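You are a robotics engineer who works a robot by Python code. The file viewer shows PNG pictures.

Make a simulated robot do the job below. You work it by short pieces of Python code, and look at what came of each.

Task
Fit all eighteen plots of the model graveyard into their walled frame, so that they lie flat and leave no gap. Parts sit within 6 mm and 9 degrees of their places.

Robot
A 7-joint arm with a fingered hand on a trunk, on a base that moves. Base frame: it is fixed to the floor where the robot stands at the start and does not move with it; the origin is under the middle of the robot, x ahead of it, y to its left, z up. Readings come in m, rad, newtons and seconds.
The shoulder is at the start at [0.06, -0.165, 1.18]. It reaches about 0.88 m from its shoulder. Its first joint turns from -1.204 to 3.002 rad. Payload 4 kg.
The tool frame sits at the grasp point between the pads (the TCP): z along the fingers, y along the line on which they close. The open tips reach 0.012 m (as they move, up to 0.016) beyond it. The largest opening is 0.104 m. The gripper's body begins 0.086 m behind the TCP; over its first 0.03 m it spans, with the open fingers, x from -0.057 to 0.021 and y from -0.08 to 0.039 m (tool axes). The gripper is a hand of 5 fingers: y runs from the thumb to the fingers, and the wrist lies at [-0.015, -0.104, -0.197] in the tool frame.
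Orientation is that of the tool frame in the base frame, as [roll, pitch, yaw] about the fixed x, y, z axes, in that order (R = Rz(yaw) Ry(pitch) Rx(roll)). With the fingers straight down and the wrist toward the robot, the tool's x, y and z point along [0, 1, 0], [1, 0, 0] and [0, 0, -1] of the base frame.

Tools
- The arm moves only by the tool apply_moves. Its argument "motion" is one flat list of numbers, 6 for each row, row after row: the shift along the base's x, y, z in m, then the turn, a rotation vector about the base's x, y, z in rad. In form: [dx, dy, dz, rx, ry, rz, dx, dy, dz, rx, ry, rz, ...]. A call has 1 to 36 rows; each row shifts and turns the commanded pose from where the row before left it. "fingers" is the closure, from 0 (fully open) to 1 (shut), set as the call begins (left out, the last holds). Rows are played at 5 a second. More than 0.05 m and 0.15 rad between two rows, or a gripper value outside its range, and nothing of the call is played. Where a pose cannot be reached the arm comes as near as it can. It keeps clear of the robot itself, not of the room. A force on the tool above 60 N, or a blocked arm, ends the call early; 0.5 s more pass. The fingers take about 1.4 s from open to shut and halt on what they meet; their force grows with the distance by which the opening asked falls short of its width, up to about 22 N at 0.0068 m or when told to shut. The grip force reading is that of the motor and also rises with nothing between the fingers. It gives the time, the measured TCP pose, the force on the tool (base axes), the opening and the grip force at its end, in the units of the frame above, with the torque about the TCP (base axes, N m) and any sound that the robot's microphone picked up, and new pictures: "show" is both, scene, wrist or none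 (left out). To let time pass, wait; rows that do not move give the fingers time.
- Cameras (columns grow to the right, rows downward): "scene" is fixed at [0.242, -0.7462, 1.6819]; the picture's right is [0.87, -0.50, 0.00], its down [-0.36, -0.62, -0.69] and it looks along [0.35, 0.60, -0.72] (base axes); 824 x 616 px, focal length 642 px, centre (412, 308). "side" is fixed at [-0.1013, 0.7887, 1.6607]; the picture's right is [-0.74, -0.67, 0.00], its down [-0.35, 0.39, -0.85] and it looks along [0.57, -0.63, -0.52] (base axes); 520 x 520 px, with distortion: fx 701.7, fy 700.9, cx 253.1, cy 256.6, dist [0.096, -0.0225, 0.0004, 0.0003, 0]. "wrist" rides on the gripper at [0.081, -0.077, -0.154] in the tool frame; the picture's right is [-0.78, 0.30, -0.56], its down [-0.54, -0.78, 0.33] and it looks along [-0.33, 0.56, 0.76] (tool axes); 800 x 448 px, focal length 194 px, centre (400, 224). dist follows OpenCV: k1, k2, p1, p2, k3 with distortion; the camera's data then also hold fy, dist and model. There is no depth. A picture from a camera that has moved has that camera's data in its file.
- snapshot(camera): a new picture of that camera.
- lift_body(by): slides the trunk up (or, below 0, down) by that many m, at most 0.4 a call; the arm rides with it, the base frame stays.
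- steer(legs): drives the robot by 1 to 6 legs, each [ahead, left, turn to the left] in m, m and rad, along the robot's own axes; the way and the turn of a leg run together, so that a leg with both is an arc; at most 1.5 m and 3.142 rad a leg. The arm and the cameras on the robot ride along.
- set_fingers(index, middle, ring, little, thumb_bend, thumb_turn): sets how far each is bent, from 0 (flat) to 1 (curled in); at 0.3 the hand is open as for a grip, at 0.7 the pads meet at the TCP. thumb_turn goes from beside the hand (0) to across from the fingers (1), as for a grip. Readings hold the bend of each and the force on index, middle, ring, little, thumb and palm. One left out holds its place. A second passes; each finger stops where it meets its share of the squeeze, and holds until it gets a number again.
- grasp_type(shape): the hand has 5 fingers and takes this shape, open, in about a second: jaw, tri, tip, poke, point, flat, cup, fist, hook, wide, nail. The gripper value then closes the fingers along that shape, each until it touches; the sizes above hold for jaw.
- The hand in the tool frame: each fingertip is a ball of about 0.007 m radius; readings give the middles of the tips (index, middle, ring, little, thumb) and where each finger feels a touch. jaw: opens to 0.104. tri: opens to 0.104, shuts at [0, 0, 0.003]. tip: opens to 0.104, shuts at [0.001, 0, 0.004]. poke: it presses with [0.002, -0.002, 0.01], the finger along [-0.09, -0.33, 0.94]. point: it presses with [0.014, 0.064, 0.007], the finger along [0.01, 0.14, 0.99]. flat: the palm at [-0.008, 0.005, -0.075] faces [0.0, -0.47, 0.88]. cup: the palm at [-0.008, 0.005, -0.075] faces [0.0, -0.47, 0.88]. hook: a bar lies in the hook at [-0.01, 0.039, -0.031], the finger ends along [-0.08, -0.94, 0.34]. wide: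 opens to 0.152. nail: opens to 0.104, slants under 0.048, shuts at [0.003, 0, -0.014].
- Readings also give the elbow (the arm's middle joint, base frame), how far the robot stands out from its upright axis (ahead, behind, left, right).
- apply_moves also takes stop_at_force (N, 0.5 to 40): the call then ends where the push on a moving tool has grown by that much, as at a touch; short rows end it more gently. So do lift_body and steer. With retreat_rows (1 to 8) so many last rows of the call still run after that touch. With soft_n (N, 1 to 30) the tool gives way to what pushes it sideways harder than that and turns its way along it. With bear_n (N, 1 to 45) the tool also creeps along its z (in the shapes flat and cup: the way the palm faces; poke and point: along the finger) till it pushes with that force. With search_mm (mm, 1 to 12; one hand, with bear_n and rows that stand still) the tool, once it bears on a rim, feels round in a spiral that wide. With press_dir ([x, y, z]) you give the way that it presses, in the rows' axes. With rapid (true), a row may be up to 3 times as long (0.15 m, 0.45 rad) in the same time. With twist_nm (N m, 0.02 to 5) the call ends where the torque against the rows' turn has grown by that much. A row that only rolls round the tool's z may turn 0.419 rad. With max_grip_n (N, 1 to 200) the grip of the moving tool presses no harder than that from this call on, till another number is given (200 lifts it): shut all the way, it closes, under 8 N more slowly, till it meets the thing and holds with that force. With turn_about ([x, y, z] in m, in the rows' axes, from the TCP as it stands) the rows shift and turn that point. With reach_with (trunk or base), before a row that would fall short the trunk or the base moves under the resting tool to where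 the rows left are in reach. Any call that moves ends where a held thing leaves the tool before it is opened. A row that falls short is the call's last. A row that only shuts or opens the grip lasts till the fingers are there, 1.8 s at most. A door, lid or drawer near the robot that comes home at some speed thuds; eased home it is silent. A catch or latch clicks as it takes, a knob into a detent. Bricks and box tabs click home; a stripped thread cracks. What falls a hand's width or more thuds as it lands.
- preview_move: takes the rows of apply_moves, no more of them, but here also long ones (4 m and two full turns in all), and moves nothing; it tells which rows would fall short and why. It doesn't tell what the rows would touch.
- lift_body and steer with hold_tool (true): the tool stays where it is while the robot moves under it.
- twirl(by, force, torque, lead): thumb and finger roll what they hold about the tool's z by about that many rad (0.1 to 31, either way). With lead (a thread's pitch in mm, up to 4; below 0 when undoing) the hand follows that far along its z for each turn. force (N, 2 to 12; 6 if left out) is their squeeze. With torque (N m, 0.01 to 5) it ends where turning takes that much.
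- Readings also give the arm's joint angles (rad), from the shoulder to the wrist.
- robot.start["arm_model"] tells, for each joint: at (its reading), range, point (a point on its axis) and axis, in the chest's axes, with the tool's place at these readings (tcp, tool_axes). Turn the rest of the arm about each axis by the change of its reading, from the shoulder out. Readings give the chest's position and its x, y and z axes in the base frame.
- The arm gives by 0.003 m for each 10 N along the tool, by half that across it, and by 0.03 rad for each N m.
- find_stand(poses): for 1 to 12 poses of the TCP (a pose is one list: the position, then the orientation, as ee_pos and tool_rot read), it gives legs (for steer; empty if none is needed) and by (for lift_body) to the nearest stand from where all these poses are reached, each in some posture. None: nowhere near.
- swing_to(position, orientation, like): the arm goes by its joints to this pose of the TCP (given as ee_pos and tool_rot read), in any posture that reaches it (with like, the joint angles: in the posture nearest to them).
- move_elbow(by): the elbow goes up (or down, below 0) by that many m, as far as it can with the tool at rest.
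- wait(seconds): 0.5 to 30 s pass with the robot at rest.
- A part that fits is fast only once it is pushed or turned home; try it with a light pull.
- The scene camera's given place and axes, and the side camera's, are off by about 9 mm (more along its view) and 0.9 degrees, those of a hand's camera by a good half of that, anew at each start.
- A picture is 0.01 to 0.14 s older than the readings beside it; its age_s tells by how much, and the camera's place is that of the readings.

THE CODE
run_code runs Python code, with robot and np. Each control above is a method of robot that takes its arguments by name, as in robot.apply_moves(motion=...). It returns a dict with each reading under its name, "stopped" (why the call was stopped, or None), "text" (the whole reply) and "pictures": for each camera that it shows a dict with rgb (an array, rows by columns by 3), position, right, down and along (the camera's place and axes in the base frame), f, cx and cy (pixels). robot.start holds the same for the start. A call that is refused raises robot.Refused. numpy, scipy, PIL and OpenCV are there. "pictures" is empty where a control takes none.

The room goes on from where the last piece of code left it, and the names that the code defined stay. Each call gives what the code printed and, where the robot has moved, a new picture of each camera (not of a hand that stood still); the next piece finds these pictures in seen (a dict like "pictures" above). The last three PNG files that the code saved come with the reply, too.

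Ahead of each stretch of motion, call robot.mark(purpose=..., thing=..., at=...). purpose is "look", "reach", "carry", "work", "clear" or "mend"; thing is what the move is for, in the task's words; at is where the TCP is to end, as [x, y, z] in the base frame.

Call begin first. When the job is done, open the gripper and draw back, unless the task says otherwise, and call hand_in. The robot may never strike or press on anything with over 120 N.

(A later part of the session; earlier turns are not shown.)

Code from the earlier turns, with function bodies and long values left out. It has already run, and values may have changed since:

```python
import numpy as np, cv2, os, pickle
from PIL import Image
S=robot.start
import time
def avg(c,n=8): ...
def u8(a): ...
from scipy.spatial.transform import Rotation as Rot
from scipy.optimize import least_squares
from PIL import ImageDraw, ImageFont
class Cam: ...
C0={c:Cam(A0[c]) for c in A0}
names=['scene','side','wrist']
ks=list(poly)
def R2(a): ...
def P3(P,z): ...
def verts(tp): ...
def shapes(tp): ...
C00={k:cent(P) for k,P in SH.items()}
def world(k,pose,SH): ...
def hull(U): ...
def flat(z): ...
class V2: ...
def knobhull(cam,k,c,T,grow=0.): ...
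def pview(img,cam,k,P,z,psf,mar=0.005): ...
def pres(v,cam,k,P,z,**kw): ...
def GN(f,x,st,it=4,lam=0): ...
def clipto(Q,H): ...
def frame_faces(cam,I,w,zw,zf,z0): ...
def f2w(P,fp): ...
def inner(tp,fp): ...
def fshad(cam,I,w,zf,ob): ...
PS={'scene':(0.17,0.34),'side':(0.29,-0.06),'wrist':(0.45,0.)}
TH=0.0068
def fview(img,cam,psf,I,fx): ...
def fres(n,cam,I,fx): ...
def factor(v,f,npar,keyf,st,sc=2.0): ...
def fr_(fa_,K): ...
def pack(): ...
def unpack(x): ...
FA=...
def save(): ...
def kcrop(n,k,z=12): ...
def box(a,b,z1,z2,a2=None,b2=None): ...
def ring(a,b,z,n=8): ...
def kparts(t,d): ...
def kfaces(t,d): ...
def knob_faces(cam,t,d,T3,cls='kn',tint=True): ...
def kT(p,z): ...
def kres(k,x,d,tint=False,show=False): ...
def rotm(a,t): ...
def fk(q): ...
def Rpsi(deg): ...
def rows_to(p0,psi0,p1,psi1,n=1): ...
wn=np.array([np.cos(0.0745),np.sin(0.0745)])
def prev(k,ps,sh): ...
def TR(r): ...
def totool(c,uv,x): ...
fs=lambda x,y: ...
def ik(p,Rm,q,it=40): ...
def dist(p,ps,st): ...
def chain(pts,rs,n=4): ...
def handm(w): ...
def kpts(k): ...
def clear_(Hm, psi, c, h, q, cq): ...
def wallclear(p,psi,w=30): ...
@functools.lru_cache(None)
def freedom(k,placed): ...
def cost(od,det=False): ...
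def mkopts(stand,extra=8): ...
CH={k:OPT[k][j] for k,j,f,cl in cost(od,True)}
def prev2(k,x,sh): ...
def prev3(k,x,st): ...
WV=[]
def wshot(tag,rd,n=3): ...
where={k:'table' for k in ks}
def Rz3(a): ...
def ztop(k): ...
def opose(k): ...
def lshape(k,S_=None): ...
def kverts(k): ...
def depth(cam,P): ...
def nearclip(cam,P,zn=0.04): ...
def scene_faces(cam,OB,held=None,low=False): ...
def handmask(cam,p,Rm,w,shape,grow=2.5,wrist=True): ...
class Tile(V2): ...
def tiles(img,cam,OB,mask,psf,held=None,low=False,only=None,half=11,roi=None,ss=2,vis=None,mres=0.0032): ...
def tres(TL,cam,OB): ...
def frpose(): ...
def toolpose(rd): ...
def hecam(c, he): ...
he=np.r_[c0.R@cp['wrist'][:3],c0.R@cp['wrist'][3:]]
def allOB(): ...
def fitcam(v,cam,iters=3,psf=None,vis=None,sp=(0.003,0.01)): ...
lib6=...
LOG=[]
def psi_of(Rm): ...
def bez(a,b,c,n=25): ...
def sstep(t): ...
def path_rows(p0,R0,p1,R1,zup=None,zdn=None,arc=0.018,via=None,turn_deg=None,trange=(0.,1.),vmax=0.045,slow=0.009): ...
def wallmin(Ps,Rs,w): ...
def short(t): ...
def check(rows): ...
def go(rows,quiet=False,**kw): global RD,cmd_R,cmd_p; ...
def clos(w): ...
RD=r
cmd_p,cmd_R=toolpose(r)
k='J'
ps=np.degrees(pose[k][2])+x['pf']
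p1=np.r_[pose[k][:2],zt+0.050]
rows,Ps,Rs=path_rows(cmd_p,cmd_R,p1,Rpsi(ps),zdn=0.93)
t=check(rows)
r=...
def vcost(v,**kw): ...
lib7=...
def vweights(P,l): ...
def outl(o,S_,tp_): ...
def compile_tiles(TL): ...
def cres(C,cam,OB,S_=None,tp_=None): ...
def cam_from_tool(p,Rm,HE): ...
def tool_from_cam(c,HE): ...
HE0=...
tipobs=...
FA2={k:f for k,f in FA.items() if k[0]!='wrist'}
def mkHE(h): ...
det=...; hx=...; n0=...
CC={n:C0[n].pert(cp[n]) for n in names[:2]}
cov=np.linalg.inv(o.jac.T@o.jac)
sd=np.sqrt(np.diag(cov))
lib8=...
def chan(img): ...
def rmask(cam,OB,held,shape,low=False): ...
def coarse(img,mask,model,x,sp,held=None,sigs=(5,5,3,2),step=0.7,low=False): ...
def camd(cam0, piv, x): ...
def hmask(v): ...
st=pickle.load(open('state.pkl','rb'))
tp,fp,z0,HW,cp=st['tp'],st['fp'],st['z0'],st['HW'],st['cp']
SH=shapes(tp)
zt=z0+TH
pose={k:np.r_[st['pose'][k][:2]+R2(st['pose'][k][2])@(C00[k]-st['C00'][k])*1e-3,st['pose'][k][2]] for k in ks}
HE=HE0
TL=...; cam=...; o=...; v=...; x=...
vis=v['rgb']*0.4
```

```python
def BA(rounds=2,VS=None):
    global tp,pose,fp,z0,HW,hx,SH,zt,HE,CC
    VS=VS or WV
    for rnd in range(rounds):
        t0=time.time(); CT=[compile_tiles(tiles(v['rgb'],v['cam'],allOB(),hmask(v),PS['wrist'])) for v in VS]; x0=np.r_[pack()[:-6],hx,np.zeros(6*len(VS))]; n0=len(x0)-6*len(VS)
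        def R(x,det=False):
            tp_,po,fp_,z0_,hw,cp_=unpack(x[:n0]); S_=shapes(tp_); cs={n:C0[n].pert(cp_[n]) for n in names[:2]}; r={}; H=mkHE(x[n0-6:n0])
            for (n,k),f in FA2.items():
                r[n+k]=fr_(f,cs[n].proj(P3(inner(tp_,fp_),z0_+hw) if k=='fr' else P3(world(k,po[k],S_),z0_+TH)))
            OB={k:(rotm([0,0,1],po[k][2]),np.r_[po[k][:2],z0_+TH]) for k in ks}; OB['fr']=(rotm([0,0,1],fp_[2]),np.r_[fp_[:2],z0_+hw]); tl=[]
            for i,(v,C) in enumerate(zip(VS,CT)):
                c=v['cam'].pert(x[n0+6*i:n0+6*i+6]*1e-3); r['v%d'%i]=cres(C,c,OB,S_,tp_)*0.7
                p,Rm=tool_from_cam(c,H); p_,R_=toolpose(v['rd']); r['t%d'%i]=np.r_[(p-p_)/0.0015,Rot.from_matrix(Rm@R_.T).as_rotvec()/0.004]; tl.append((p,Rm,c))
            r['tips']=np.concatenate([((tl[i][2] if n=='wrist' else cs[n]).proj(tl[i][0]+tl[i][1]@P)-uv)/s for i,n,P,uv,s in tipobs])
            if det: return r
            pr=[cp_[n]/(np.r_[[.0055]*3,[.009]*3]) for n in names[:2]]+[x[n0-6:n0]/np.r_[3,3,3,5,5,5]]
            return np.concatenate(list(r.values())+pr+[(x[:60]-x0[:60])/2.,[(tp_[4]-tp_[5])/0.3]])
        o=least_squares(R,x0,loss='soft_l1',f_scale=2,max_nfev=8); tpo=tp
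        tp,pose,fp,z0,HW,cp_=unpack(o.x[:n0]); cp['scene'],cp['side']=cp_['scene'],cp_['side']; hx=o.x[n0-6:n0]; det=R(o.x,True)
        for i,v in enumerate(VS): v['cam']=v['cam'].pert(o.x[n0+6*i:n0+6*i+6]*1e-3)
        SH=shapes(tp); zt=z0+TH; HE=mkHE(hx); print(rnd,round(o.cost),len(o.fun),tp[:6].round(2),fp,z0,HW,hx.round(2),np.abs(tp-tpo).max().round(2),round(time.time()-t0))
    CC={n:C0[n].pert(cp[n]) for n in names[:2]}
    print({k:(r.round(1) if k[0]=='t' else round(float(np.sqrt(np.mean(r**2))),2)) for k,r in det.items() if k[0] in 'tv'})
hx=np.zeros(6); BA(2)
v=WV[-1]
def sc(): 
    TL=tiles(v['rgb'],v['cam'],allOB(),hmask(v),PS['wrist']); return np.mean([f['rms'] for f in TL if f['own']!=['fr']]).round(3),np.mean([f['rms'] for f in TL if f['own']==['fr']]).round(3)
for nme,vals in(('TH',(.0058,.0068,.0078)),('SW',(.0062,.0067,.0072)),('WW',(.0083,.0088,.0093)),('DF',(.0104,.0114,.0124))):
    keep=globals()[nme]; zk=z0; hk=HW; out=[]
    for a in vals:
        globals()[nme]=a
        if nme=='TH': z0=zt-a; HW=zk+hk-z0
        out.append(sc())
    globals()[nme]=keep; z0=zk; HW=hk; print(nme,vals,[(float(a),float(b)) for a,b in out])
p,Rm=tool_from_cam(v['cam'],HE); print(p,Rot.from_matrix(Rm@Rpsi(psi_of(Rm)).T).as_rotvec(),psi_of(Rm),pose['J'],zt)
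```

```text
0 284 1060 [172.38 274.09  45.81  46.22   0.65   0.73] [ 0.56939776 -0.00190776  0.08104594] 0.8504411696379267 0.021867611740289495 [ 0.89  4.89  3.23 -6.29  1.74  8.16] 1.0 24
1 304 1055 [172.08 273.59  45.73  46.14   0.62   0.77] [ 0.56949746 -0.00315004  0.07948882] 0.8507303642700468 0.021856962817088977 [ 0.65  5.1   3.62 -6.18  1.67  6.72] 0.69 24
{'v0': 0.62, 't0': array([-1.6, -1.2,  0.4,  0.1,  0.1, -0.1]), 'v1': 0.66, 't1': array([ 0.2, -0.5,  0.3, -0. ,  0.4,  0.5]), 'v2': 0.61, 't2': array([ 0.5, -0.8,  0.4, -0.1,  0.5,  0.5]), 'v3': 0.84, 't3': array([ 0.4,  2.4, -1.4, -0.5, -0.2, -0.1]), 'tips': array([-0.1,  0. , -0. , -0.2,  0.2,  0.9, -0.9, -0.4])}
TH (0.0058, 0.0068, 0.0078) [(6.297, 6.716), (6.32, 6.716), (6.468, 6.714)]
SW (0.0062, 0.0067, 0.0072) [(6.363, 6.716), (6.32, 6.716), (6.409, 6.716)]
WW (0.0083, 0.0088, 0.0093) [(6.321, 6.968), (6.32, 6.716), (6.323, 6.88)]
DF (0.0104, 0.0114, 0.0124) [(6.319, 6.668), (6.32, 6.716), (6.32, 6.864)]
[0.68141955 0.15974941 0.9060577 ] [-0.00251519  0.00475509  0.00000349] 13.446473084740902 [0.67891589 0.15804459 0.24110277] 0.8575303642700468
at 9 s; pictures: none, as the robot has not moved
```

```python
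HW+=(z0-(zt-0.0065)); TH=0.0065; z0=zt-TH; DF=0.0112
PC=np.array([0.0003,0.0,0.003])
def rel_rows(dp,rv,fz,fl=None):
    fz=np.asarray(fz,float); fl=fz if fl is None else np.asarray(fl,float)
    return np.array([np.r_[dp[:2]*b,dp[2]*a,rv*b] for a,b in zip(fz,fl)])
def grasp_delta(k,cam,pf=None,h=None):
    x=CH[k]; p,Rm=tool_from_cam(cam,HE); Rd=Rpsi(np.degrees(pose[k][2])+(x['pf'] if pf is None else pf))
    pd=np.r_[pose[k][:2],ztop(k)+(x['h'] if h is None else h)*1e-3]-Rd@PC
    return pd-p,Rot.from_matrix(Rd@Rm.T).as_rotvec(),pd
k='J'; dp,rv,pd=grasp_delta(k,v['cam']); print(dp,rv)
rows=rel_rows(dp,rv,[.25,.35,.27,.13],[.65,.35,0,0])
robot.mark(purpose='reach',thing='plot with the white tomb',at=[float(a) for a in pd])
r=go(rows); v=wshot('J down',r)
def track(v,c0,sigs=(4,3,2),iters=2,sp=(3,3,3,1.5,1.5,1.5)):
    p_,_=tool_from_cam(c0,HE); OB=allOB()
    if sigs: c0=camd(c0,p_,coarse(v['rgb'],hmask(v),lambda x:(camd(c0,p_,x),OB),np.zeros(6),np.array(sp,float),sigs=sigs))
    cam,x2,TL,o=fitcam(v,c0,iters); v['cam']=cam; p,Rm=tool_from_cam(cam,HE); pr,Rr=toolpose(v['rd'])
    print(v['tag'],'fit',np.sqrt(np.mean(o.fun**2)).round(2),np.mean([f['rms'] for f in TL]).round(1),'vision-reading',((p-pr)*1e3).round(1),(Rot.from_matrix(Rm@Rr.T).as_rotvec()*1e3).round(0))
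    return cam
def predict(v):
    u=[w for w in WV if 'cam' in w and w is not v][-1]; p,Rm=tool_from_cam(u['cam'],HE); pu,Ru=toolpose(u['rd']); pv_,Rv=toolpose(v['rd'])
    if np.linalg.norm(pv_-pu)<0.09 and abs(psi_of(Rv)-psi_of(Ru))<15: return cam_from_tool(pv_+p-pu,Rv@Ru.T@Rm,HE)
    return cam_from_tool(pv_,Rv,HE)
cam=track(v,predict(v),sigs=(3,)); print(grasp_delta(k,cam)[:2])
Image.fromarray(u8(v['rgb'][200:340,330:470])).resize((980,980),Image.LANCZOS).save('a.png')
s_=avg('side',3); Image.fromarray(u8(s_['rgb'][290:370,130:210])).resize((960,960),Image.LANCZOS).save('b.png')
```

```text
[-0.00243203 -0.00199614 -0.03452733] [ 0.00253043 -0.00474701  0.00641404]
t10.6 p[0.6767 0.154  0.8729] psi14.0 err[-0.   1.5  1. ] [ 1. -0. -1.] F[0.1, 0.1, 0.6] w37.5 g0.1 ff0.0,0.0,0.1,0.0 elb[ 0.57 -0.21  1.06] q[ 1.04  0.27 -1.45  1.73  0.42 -1.49  1.38] {"joints allow a turn about the tool's z of": [1.92, -3.665]}
J down fit 1.42 6.5 vision-reading [ 1.   4.3 -2.2] [-3.  0. -1.]
(array([ 0.00125734, -0.00055252,  0.00080269]), array([-0.00039253,  0.00467083, -0.00161301]))
at 11 s; pictures: scene, wrist, side, a.png, b.png
```

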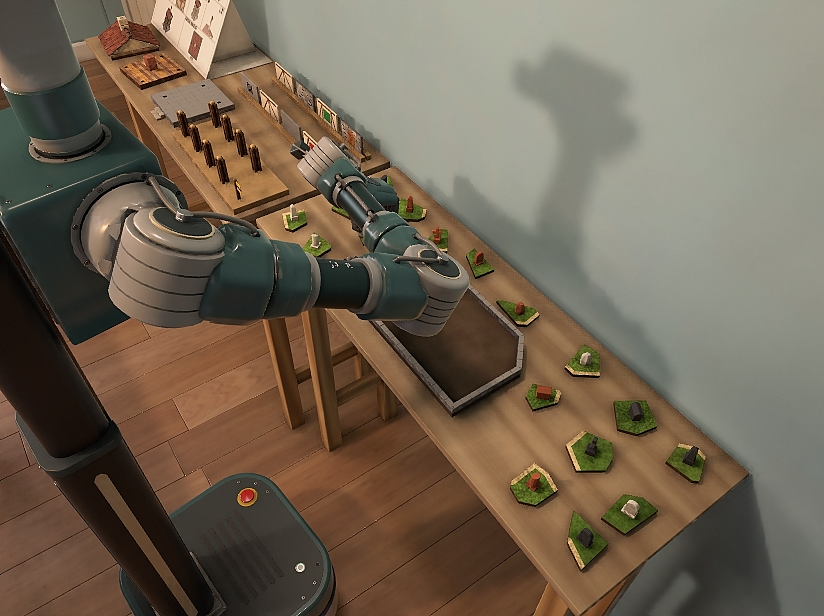

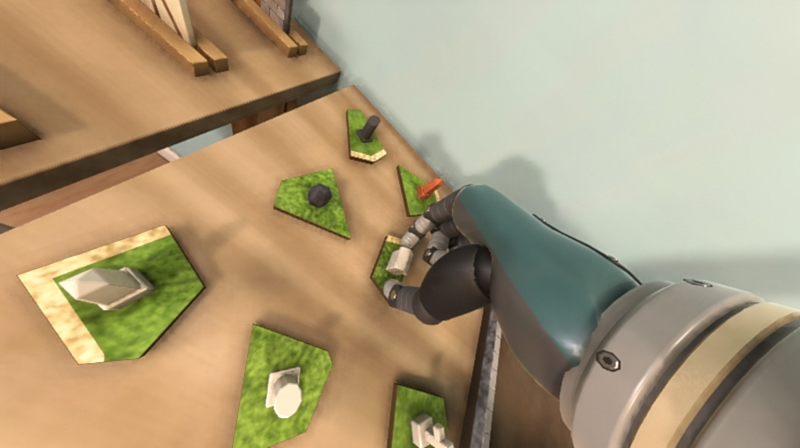

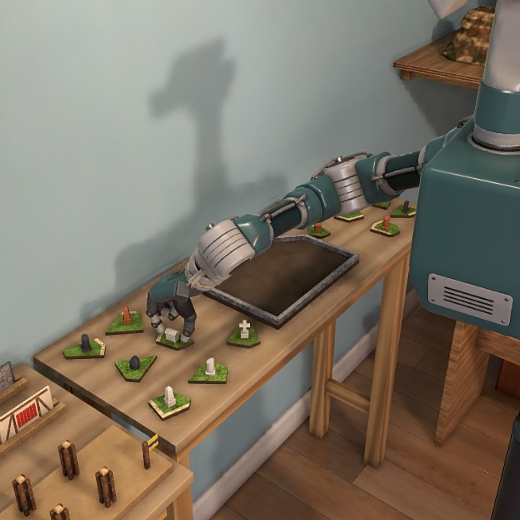

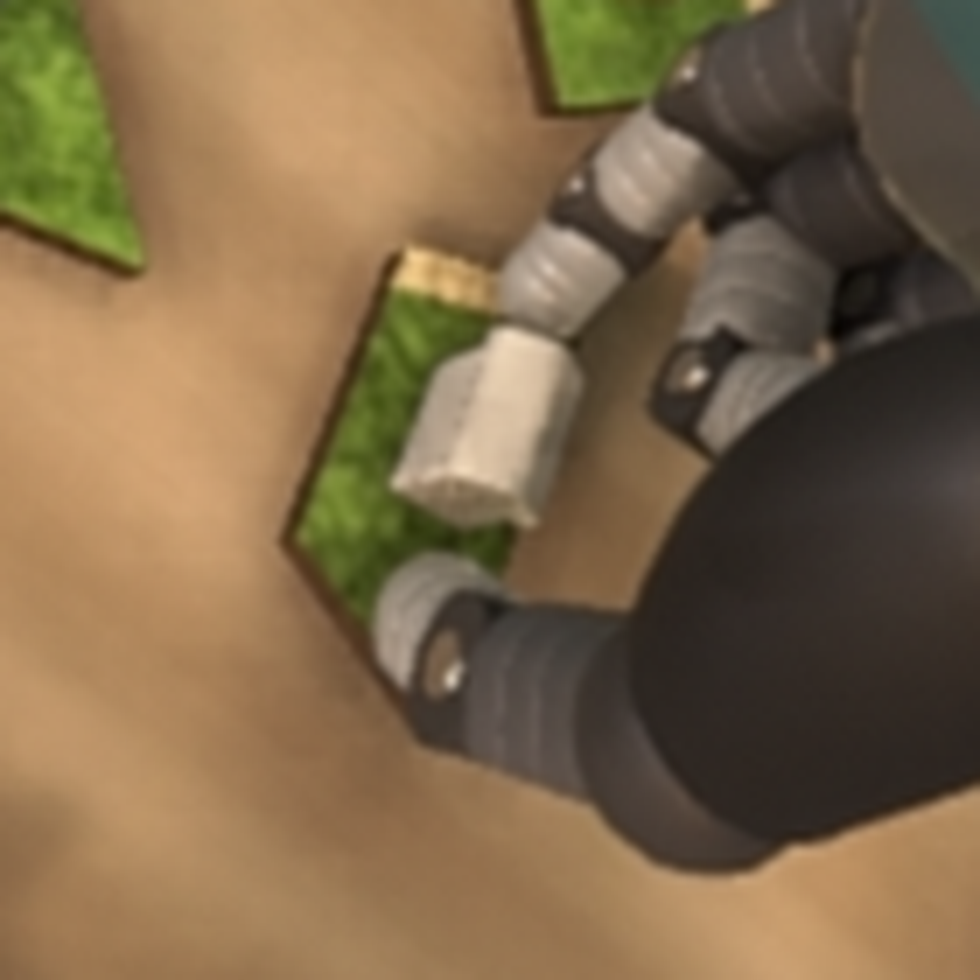

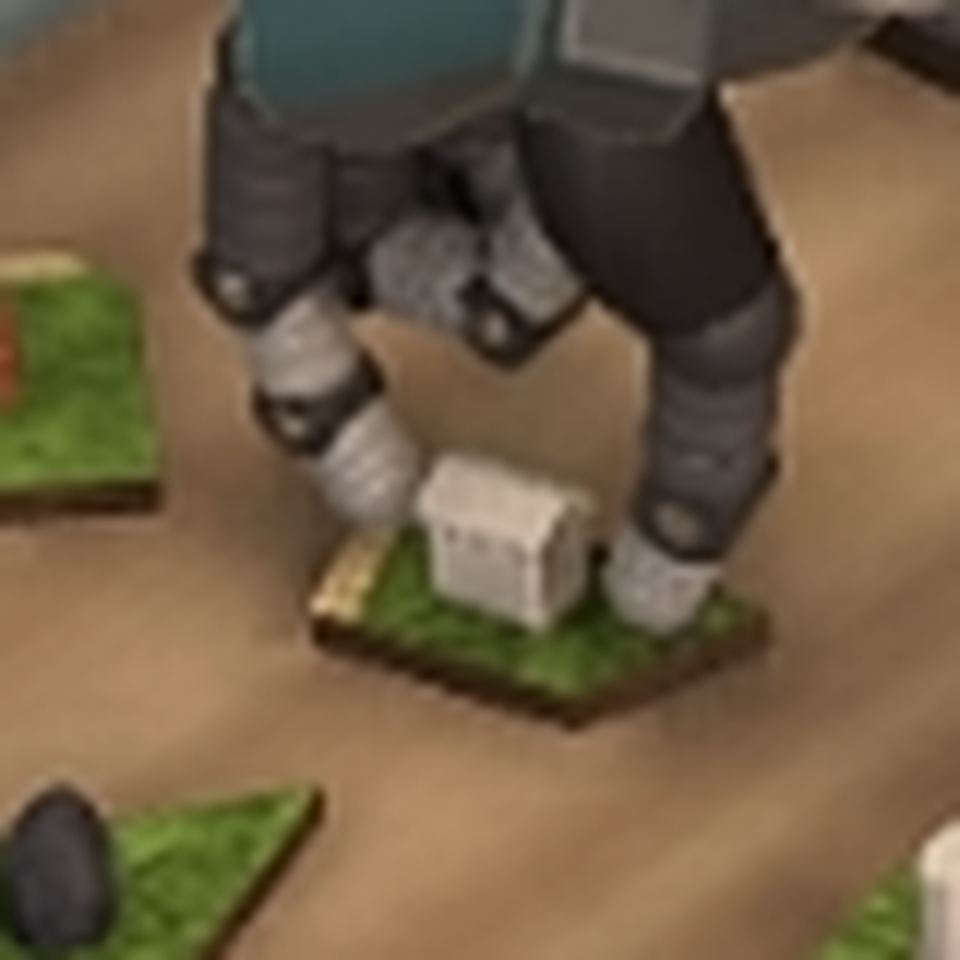

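```python
r=go(np.zeros((1,6)),fingers=1.0,max_grip_n=8); print(r['text'])
v=wshot('J shut',r)
Image.fromarray(u8(v['rgb'][200:340,330:470])).resize((980,980),Image.LANCZOS).save('a.png')
s_=avg('side',3); Image.fromarray(u8(s_['rgb'][290:370,130:210])).resize((960,960),Image.LANCZOS).save('b.png')
```

```text
t12.5 p[0.6766 0.154  0.8725] psi14.0 err[-0.1  1.5  0.6] [ 1. -0. -1.] F[-0.2, 0.3, -0.1] w20.2 g7.9 ff6.6,0.0,0.0,6.4 elb[ 0.57 -0.21  1.06] q[ 1.04  0.27 -1.45  1.73  0.42 -1.49  1.38] {'mean force': [-0.1, -0.02, 0.1], 'touch': [[-0.0002, 0.0113, 0.0017], None, None, None, [0.0003, -0.0103, 0.0011]], "joints allow a turn about the tool's z of": [1.92, -3.665]}
time: 12.5
ee_pos: [0.6766, 0.154, 0.8725]
tool_rot: [3.136, -0.002, 1.815]
contact_force: [-0.2, 0.3, -0.1]
mean force: [-0.1, -0.02, 0.1]
moment: [0.01, -0.01, 0.02]
width: 0.0202
grip_force: 7.9
shape: tip
bend: [0.64, 0.96, 0.98, 0.99, 0.62, 1.0]
finger forces: [6.6, 0.0, 0.0, 0.0, 6.4, 0.0]
fingertips: [[0.0008, 0.0155, 0.0037], [-0.0086, -0.0039, -0.052], [-0.025, -0.0068, -0.06], [-0.0358, -0.007, -0.0665], [-0.0003, -0.0164, 0.0016]]
touch: [[-0.0002, 0.0113, 0.0017], -, -, -, [0.0003, -0.0103, 0.0011]]
joint angles: [1.042, 0.269, -1.45, 1.731, 0.422, -1.487, 1.381]
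elbow: [0.5713, -0.2055, 1.0638]
joints allow a turn about the tool's z of: [1.92, -3.665]
trunk travel left (down, up): [-0.725, 0.185]
robot x, y, heading: [0.1864, -0.0421, 0.195]
stands out: [0.565, 0.24, 0.24, 0.295]
chest position: [0.1863, -0.044, 1.2312]
chest axes: [[0.9812, 0.193, -0.0027], [-0.193, 0.9812, 0.0011], [0.0029, -0.0006, 1.0]]
at 13 s; pictures: scene, wrist, side, a.png, b.png
```

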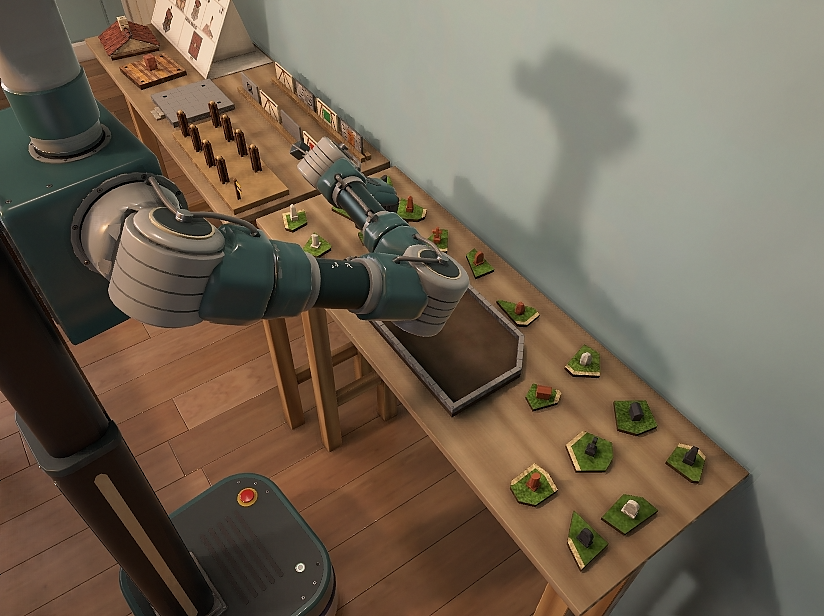

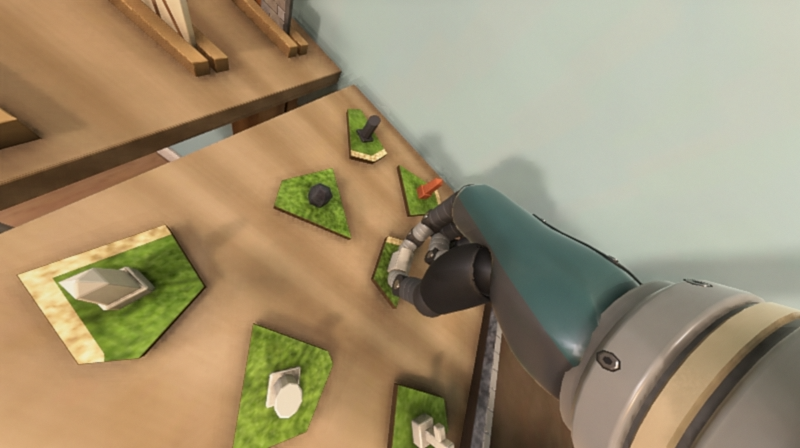

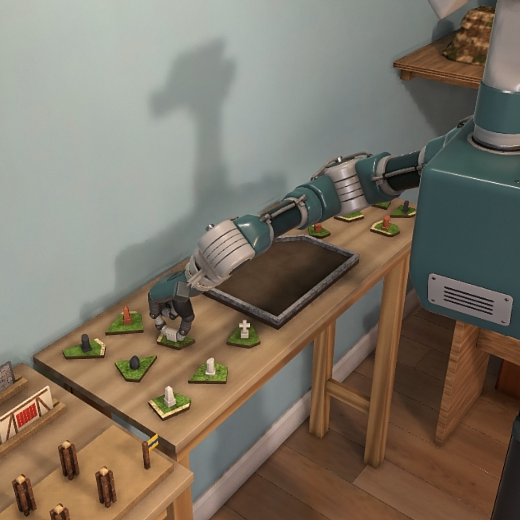

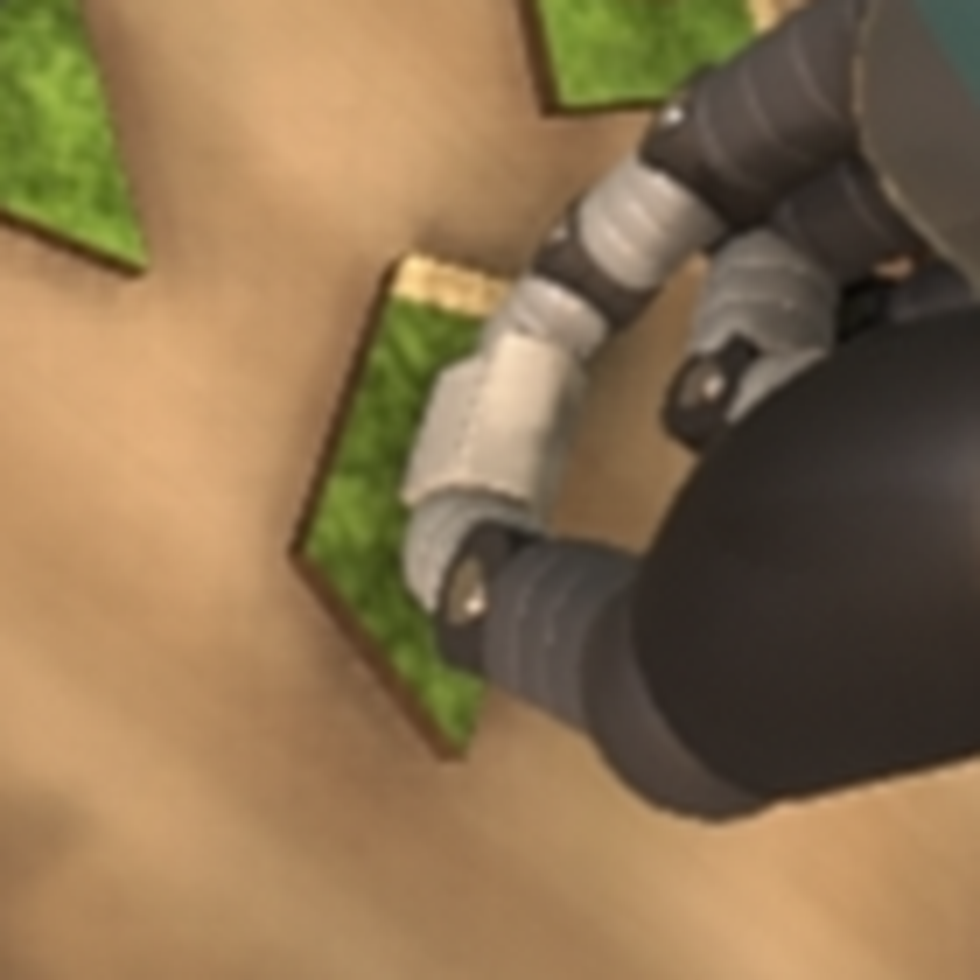

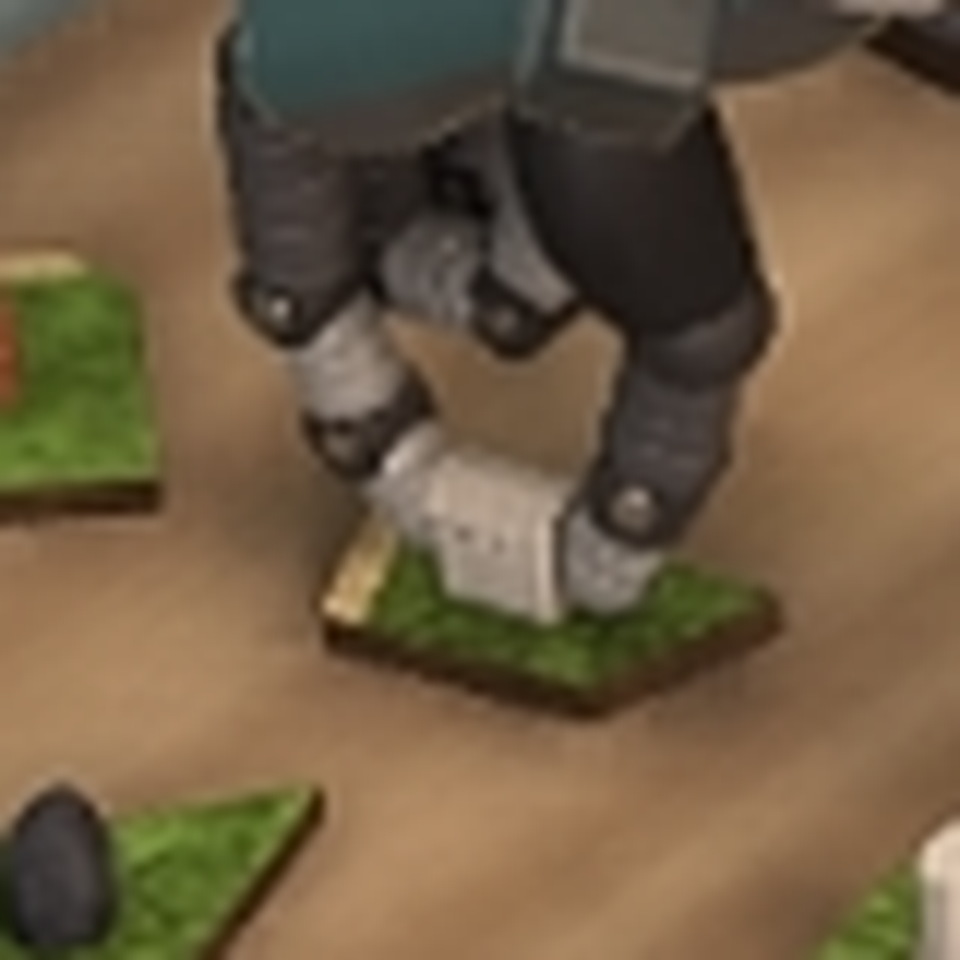

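```python
lib9=r'''
def handm(w):  # mm, tool frame; w: gap between the pads
    h=w/2+7
    o=chain([(0.0,-h,2.5),(1,-h*0.72-14,-15),(2,-h*0.42-21,-45),(5,-27,-89)],[7.5,9,10,14])
    o+=chain([(0.7,h,3.3),(2,h*0.68+13,-10),(4,h*0.36+27,-33),(8,32,-80)],[7,8,9,10])
    o+=chain([(-9,-4,-52),(-9,9,-30),(-10,33,-31),(-11,32,-80)],[7,8,9,10])
    o+=chain([(-25,-7,-60),(-25,3,-37),(-27,29,-35),(-30,28,-80)],[7,8,9,10])
    o+=chain([(-36,-7,-66),(-40,2,-46),(-44,22,-46),(-48,22,-82)],[7,8,9,10])
    o+=[np.array(v,float) for v in((88,-82,-163,26),(-15,-104,-197,62),(-15,-65,-145,42),(-40,0,-95,20),(5,0,-95,20),(-40,25,-85,18),(5,25,-85,18))]
    return np.array(o)
def hmask(v):
    p_,R_=toolpose(v['rd']); m=handmask(cam_from_tool(p_,R_,HE),p_,R_,max(v['rd']['width']*1e3-2.5,2),(448,800),grow=1.5).astype(np.uint8)
    w=v['rd']['width']*1e3; dy=(w-20)*0.55
    cv2.fillPoly(m,[np.array([(417,285+dy),(424,266+dy*.8),(440,251+dy*.4),(470,240),(495,250),(495,305),(470,312),(435,322+dy*.7),(418,315+dy*.9),(411,300+dy)],np.int32)],1)
    return m>0
def objd(o,x,piv=None):   # shift mm, turn in mm at 30 mm
    Rm=Rot.from_rotvec(x[3:6]/30).as_matrix(); return Rm@o[0],(o[1] if piv is None else piv+Rm@(o[1]-piv))+x[:3]*1e-3
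def rel(cam,o): return cam.R@o[0],cam.R@(o[1]-cam.pos)
def unrel(cam,h): return cam.R.T@h[0],cam.pos+cam.R.T@h[1]
def tilt(o): return np.degrees(np.r_[o[0][0,2],o[0][1,2]])
def yaw(o): return np.arctan2(o[0][1,0],o[0][0,0])
def overlay(v,cam,OB,held=None,box=(310,180,490,350),z=6,extra=()):
    im=Image.fromarray(u8(v['rgb'])).crop(box).resize(((box[2]-box[0])*z,(box[3]-box[1])*z),Image.LANCZOS); d=ImageDraw.Draw(im)
    T=lambda P:[tuple(q) for q in (cam.proj(P)+.5-box[:2])*z]
    def dots(P,col):
        for a,b in zip(P,np.roll(P,-1,0)):
            n=max(2,int(np.linalg.norm(b-a)/0.0025)); Q=np.linspace(a,b,n); Q=Q[depth(cam,Q)>0.04]
            for q in (T(Q) if len(Q) else []): d.ellipse([q[0]-1,q[1]-1,q[0]+1,q[1]+1],fill=col)
    for k,o in OB.items():
        if k!='fr': dots(P3(lshape(k),0)@o[0].T+o[1],(255,0,255) if k==held else (0,255,255))
    dots(P3(inner(tp,fp),z0+HW),(255,255,0))
    for P in extra: dots(P,(255,255,255))
    return im
'''
exec(lib9); open('lib9.py','w').write(lib9)
im=v['rgb'].copy(); m=hmask(v); im[m]=im[m]*0.6+np.array([80,0,0]); im2=WV[-2]['rgb'].copy(); m=hmask(WV[-2]); im2[m]=im2[m]*0.6+np.array([80,0,0])
Image.fromarray(u8(np.hstack([im[170:350,340:520],im2[170:350,340:520]]))).resize((1800,900),Image.LANCZOS).save('a.png')
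k='J'; u=WV[-2]; o0=opose(k); where[k]='hand'
cam=track(v,u['cam'],sigs=None,iters=1)
print('camera moved',(cam.pos-u['cam'].pos)*1e3)
def fitheld(v,cam,k,o0,sp,iters=3,low=False,others=(),x0=None):
    x=np.zeros(6) if x0 is None else x0; m=hmask(v); sp=np.array(sp,float)
    for it in range(iters):
        OB=allOB(); OB[k]=objd(o0,x); TL=[f for f in tiles(v['rgb'],cam,OB,m,PS['wrist'],held=k,low=low,only=[k],half=7) if k in f['own']]; OB['fr']=frpose()
        o=least_squares(lambda x:np.r_[tres(TL,cam,dict(OB,**{k:objd(o0,x)})),x/sp],x,loss='soft_l1',f_scale=1.5); x=o.x
    return objd(o0,x),x,np.sqrt(np.diag(np.linalg.inv(o.jac.T@o.jac))),np.sqrt(np.mean(o.fun**2)),len(TL)
for sp in([2,2,.01,.01,.01,2],[2,2,1,1,1,2]):
    print('before',*[np.round(a,2) for a in fitheld(u,u['cam'],k,o0,sp)[1:]])
    oh,*rest=fitheld(v,cam,k,o0,sp,4); print('shut',*[np.round(a,2) for a in rest])
overlay(v,cam,{k:oh},k,box=(350,220,440,320),z=10).save('b.png')
```

```text
J shut fit 1.32 6.9 vision-reading [ 1.   4.4 -2.1] [-3.  0. -1.]
camera moved [-0.13478975  0.01356879 -0.36783598]
before [ 0.07  0.17  0.    0.   -0.    0.19] [0.11 0.08 0.01 0.01 0.01 0.15] 0.27 5
shut [-0.66 -0.79 -0.   -0.    0.    1.35] [0.08 0.08 0.01 0.01 0.01 0.13] 0.96 7
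before [ 0.19  0.11 -0.13 -0.18 -0.28  0.25] [0.51 0.26 0.88 0.83 0.45 0.21] 0.26 5
shut [-1.59 -0.33  1.75 -0.5   1.15  0.79] [0.46 0.26 0.85 0.47 0.39 0.21] 0.76 7
at 13 s; pictures: a.png, b.png
```

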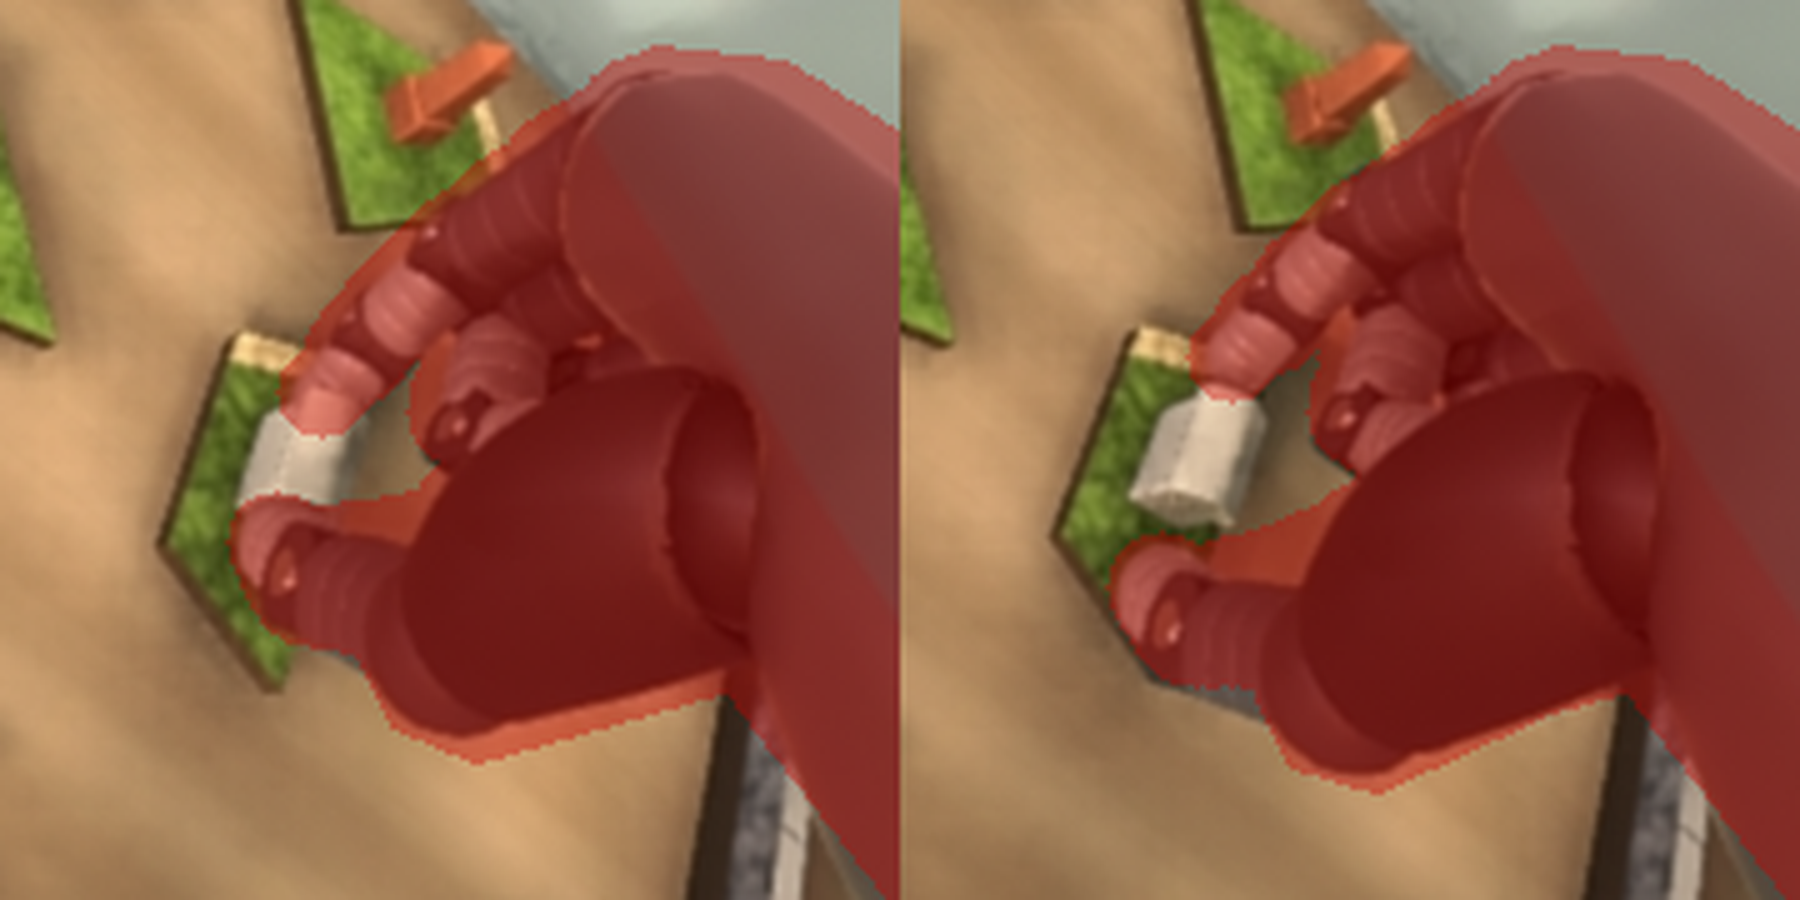

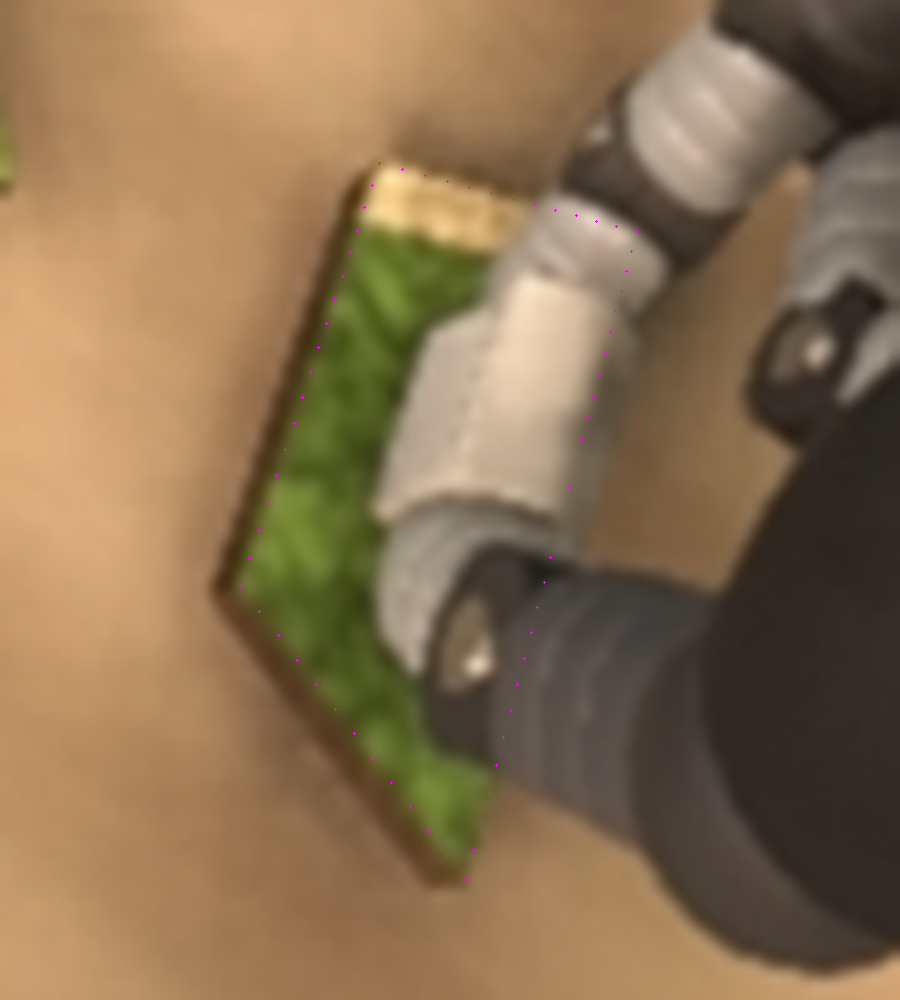

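```python
lib10=r'''
def armpts(rd):
    t,Rc,pts,axs=fk(np.array(rd['joint angles'])); Cx=np.array(rd['chest axes']).T; W=lambda p:np.array(rd['chest position'])+p@Cx.T
    return W(pts)
def armmask(cam,rd,p,Rm,shape):
    m=handmask(cam,p,Rm,max(rd['width']*1e3-2.5,2),shape,grow=2.,wrist=False).astype(np.uint8); Hm=handm(20)[-7:]
    sp=[np.r_[Rm@h[:3]*1e-3+p,h[3]*1e-3] for h in Hm]; A=armpts(rd)
    def circ(s):
        u=cam.proj(s[:3]); r_=s[3]*cam.fx/depth(cam,s[:3]); a=np.linspace(0,6.283,16); return u+r_*np.c_[np.cos(a),np.sin(a)]
    for grp in([sp[0]],[sp[1],sp[2]],sp[2:],[np.r_[A[5],.055],np.r_[A[3],.07]],[np.r_[A[3],.075],np.r_[A[1],.08]]):
        cv2.fillConvexPoly(m,np.clip(hull(np.vstack([circ(s) for s in grp])),-1e4,1e4).round().astype(np.int32),1)
    return m>0
def shots(tag,rd):
    v=wshot(tag,rd); v['fix']={c:avg(c,3)['rgb'].astype(np.float32) for c in('scene','side')}; return v
def shiftcam(c,d):
    c=c.copy(); c.cx+=d[0]; c.cy+=d[1]; return c
def fitheld(v,k,o0,sp,iters=3,low=False,x0=None,fixed=('scene','side'),free=(),camfree=True,verbose=True):
    """held plot (6), hand camera (6), picture shifts of the fixed cameras, and placed plots in free (3 each)"""
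    cam0=v['cam']; m=hmask(v); sp=np.array(sp,float); p,Rm=tool_from_cam(cam0,HE); free=list(free)
    am={c:armmask(CC[c],v['rd'],p,Rm,v['fix'][c].shape[:2]) for c in fixed}
    x=np.zeros(16+3*len(free))
    if x0 is not None: x[:6]=x0
    OB0=allOB(); pri=np.r_[sp,[1,1,1,1,1,1],[.3]*4,[0.5]*(3*len(free))]
    def mk(x):
        OB=dict(OB0)
        if k: OB[k]=objd(o0,x[:6])
        for i,q in enumerate(free): a=x[16+3*i:19+3*i]; OB[q]=objd(OB0[q],np.r_[a[:2],0,0,0,a[2]])
        return camd(cam0,p,x[6:12]),{'scene':shiftcam(CC['scene'],x[12:14]),'side':shiftcam(CC['side'],x[14:16])},OB
    c0=o0[1][:2]
    for it in range(iters):
        cam,cs,OB=mk(x); T={}
        T['held']=[f for f in tiles(v['rgb'],cam,OB,m,PS['wrist'],held=k,low=low,only=[k],half=7) if k in f['own']] if k else []
        if it in(0,iters-1): TW=[f for f in tiles(v['rgb'],cam,OB,m,PS['wrist'],held=k,low=low,mres=0.0018) if k not in f['own']]
        T['rest']=TW
        for c in fixed: T[c]=tiles(v['fix'][c],cs[c],OB,am[c],PS[c],held=k,low=low,half=6,roi=(c0,0.11),ss=3)
        Cn={n:compile_tiles(t) for n,t in T.items() if t}
        def R(x,det=False):
            cam,cs,OB=mk(x); OB['fr']=frpose(); r={n:cres(C,cs.get(n,cam),OB)*(0.7 if n in cs else 1) for n,C in Cn.items()}
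            return r if det else np.concatenate(list(r.values())+[x/pri])
        o=least_squares(R,x,loss='soft_l1',f_scale=1.5); x=o.x
    cam,cs,OB=mk(x); v['cam']=cam; sd=np.sqrt(np.diag(np.linalg.inv(o.jac.T@o.jac))); v['OB']=OB; v['cs']=cs
    if verbose: print(v['tag'],'held d',x[:6].round(2),'sd',sd[:6].round(2),'cam',x[6:12].round(1),{n:(sum(k in f['own'] for f in T[n]),len(T[n]),round(float(np.sqrt(np.mean(r**2))),1)) for n,r in R(x,True).items()},{q:x[16+3*i:19+3*i].round(1).tolist() for i,q in enumerate(free)})
    return OB
def fixview(v,c,k,z=10,h=36):
    cam=v['cs'][c]; u=cam.proj(v['OB'][k][1]).round().astype(int)
    return overlay({'rgb':v['fix'][c]},cam,v['OB'],k,box=tuple(int(a) for a in(u[0]-h,u[1]-h,u[0]+h,u[1]+h)),z=z)
def views(v,k,f='a.png',extra=()):
    a=overlay(v,v['cam'],v['OB'],k,box=(320,190,470,340),z=6,extra=extra); im=Image.new('RGB',(900+450,900)); im.paste(a,(0,0))
    for i,c in enumerate(('scene','side')): im.paste(fixview(v,c,k,z=6,h=37),(903,i*450))
    im.save(f)
'''
exec(lib10); open('lib10.py','w').write(lib10)
v['fix']={c:avg(c,3)['rgb'].astype(np.float32) for c in('scene','side')}
t0=time.time(); OB=fitheld(v,k,o0,[2,2,1,1.5,1.5,2],4); print(time.time()-t0,tilt(OB[k])); views(v,k)
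```

```text
J shut held d [-1.19 -0.48  0.9  -0.53  0.97  0.84] sd [0.26 0.17 0.46 0.4  0.28 0.17] cam [ 0.   0.  -0.2  0.2  0.1  0.1] {'held': (7, 7, 0.9), 'rest': (0, 66, 1.4), 'side': (4, 18, 0.5)} {}
5.072932243347168 [1.839503   1.04275857]
at 13 s; pictures: a.png
```

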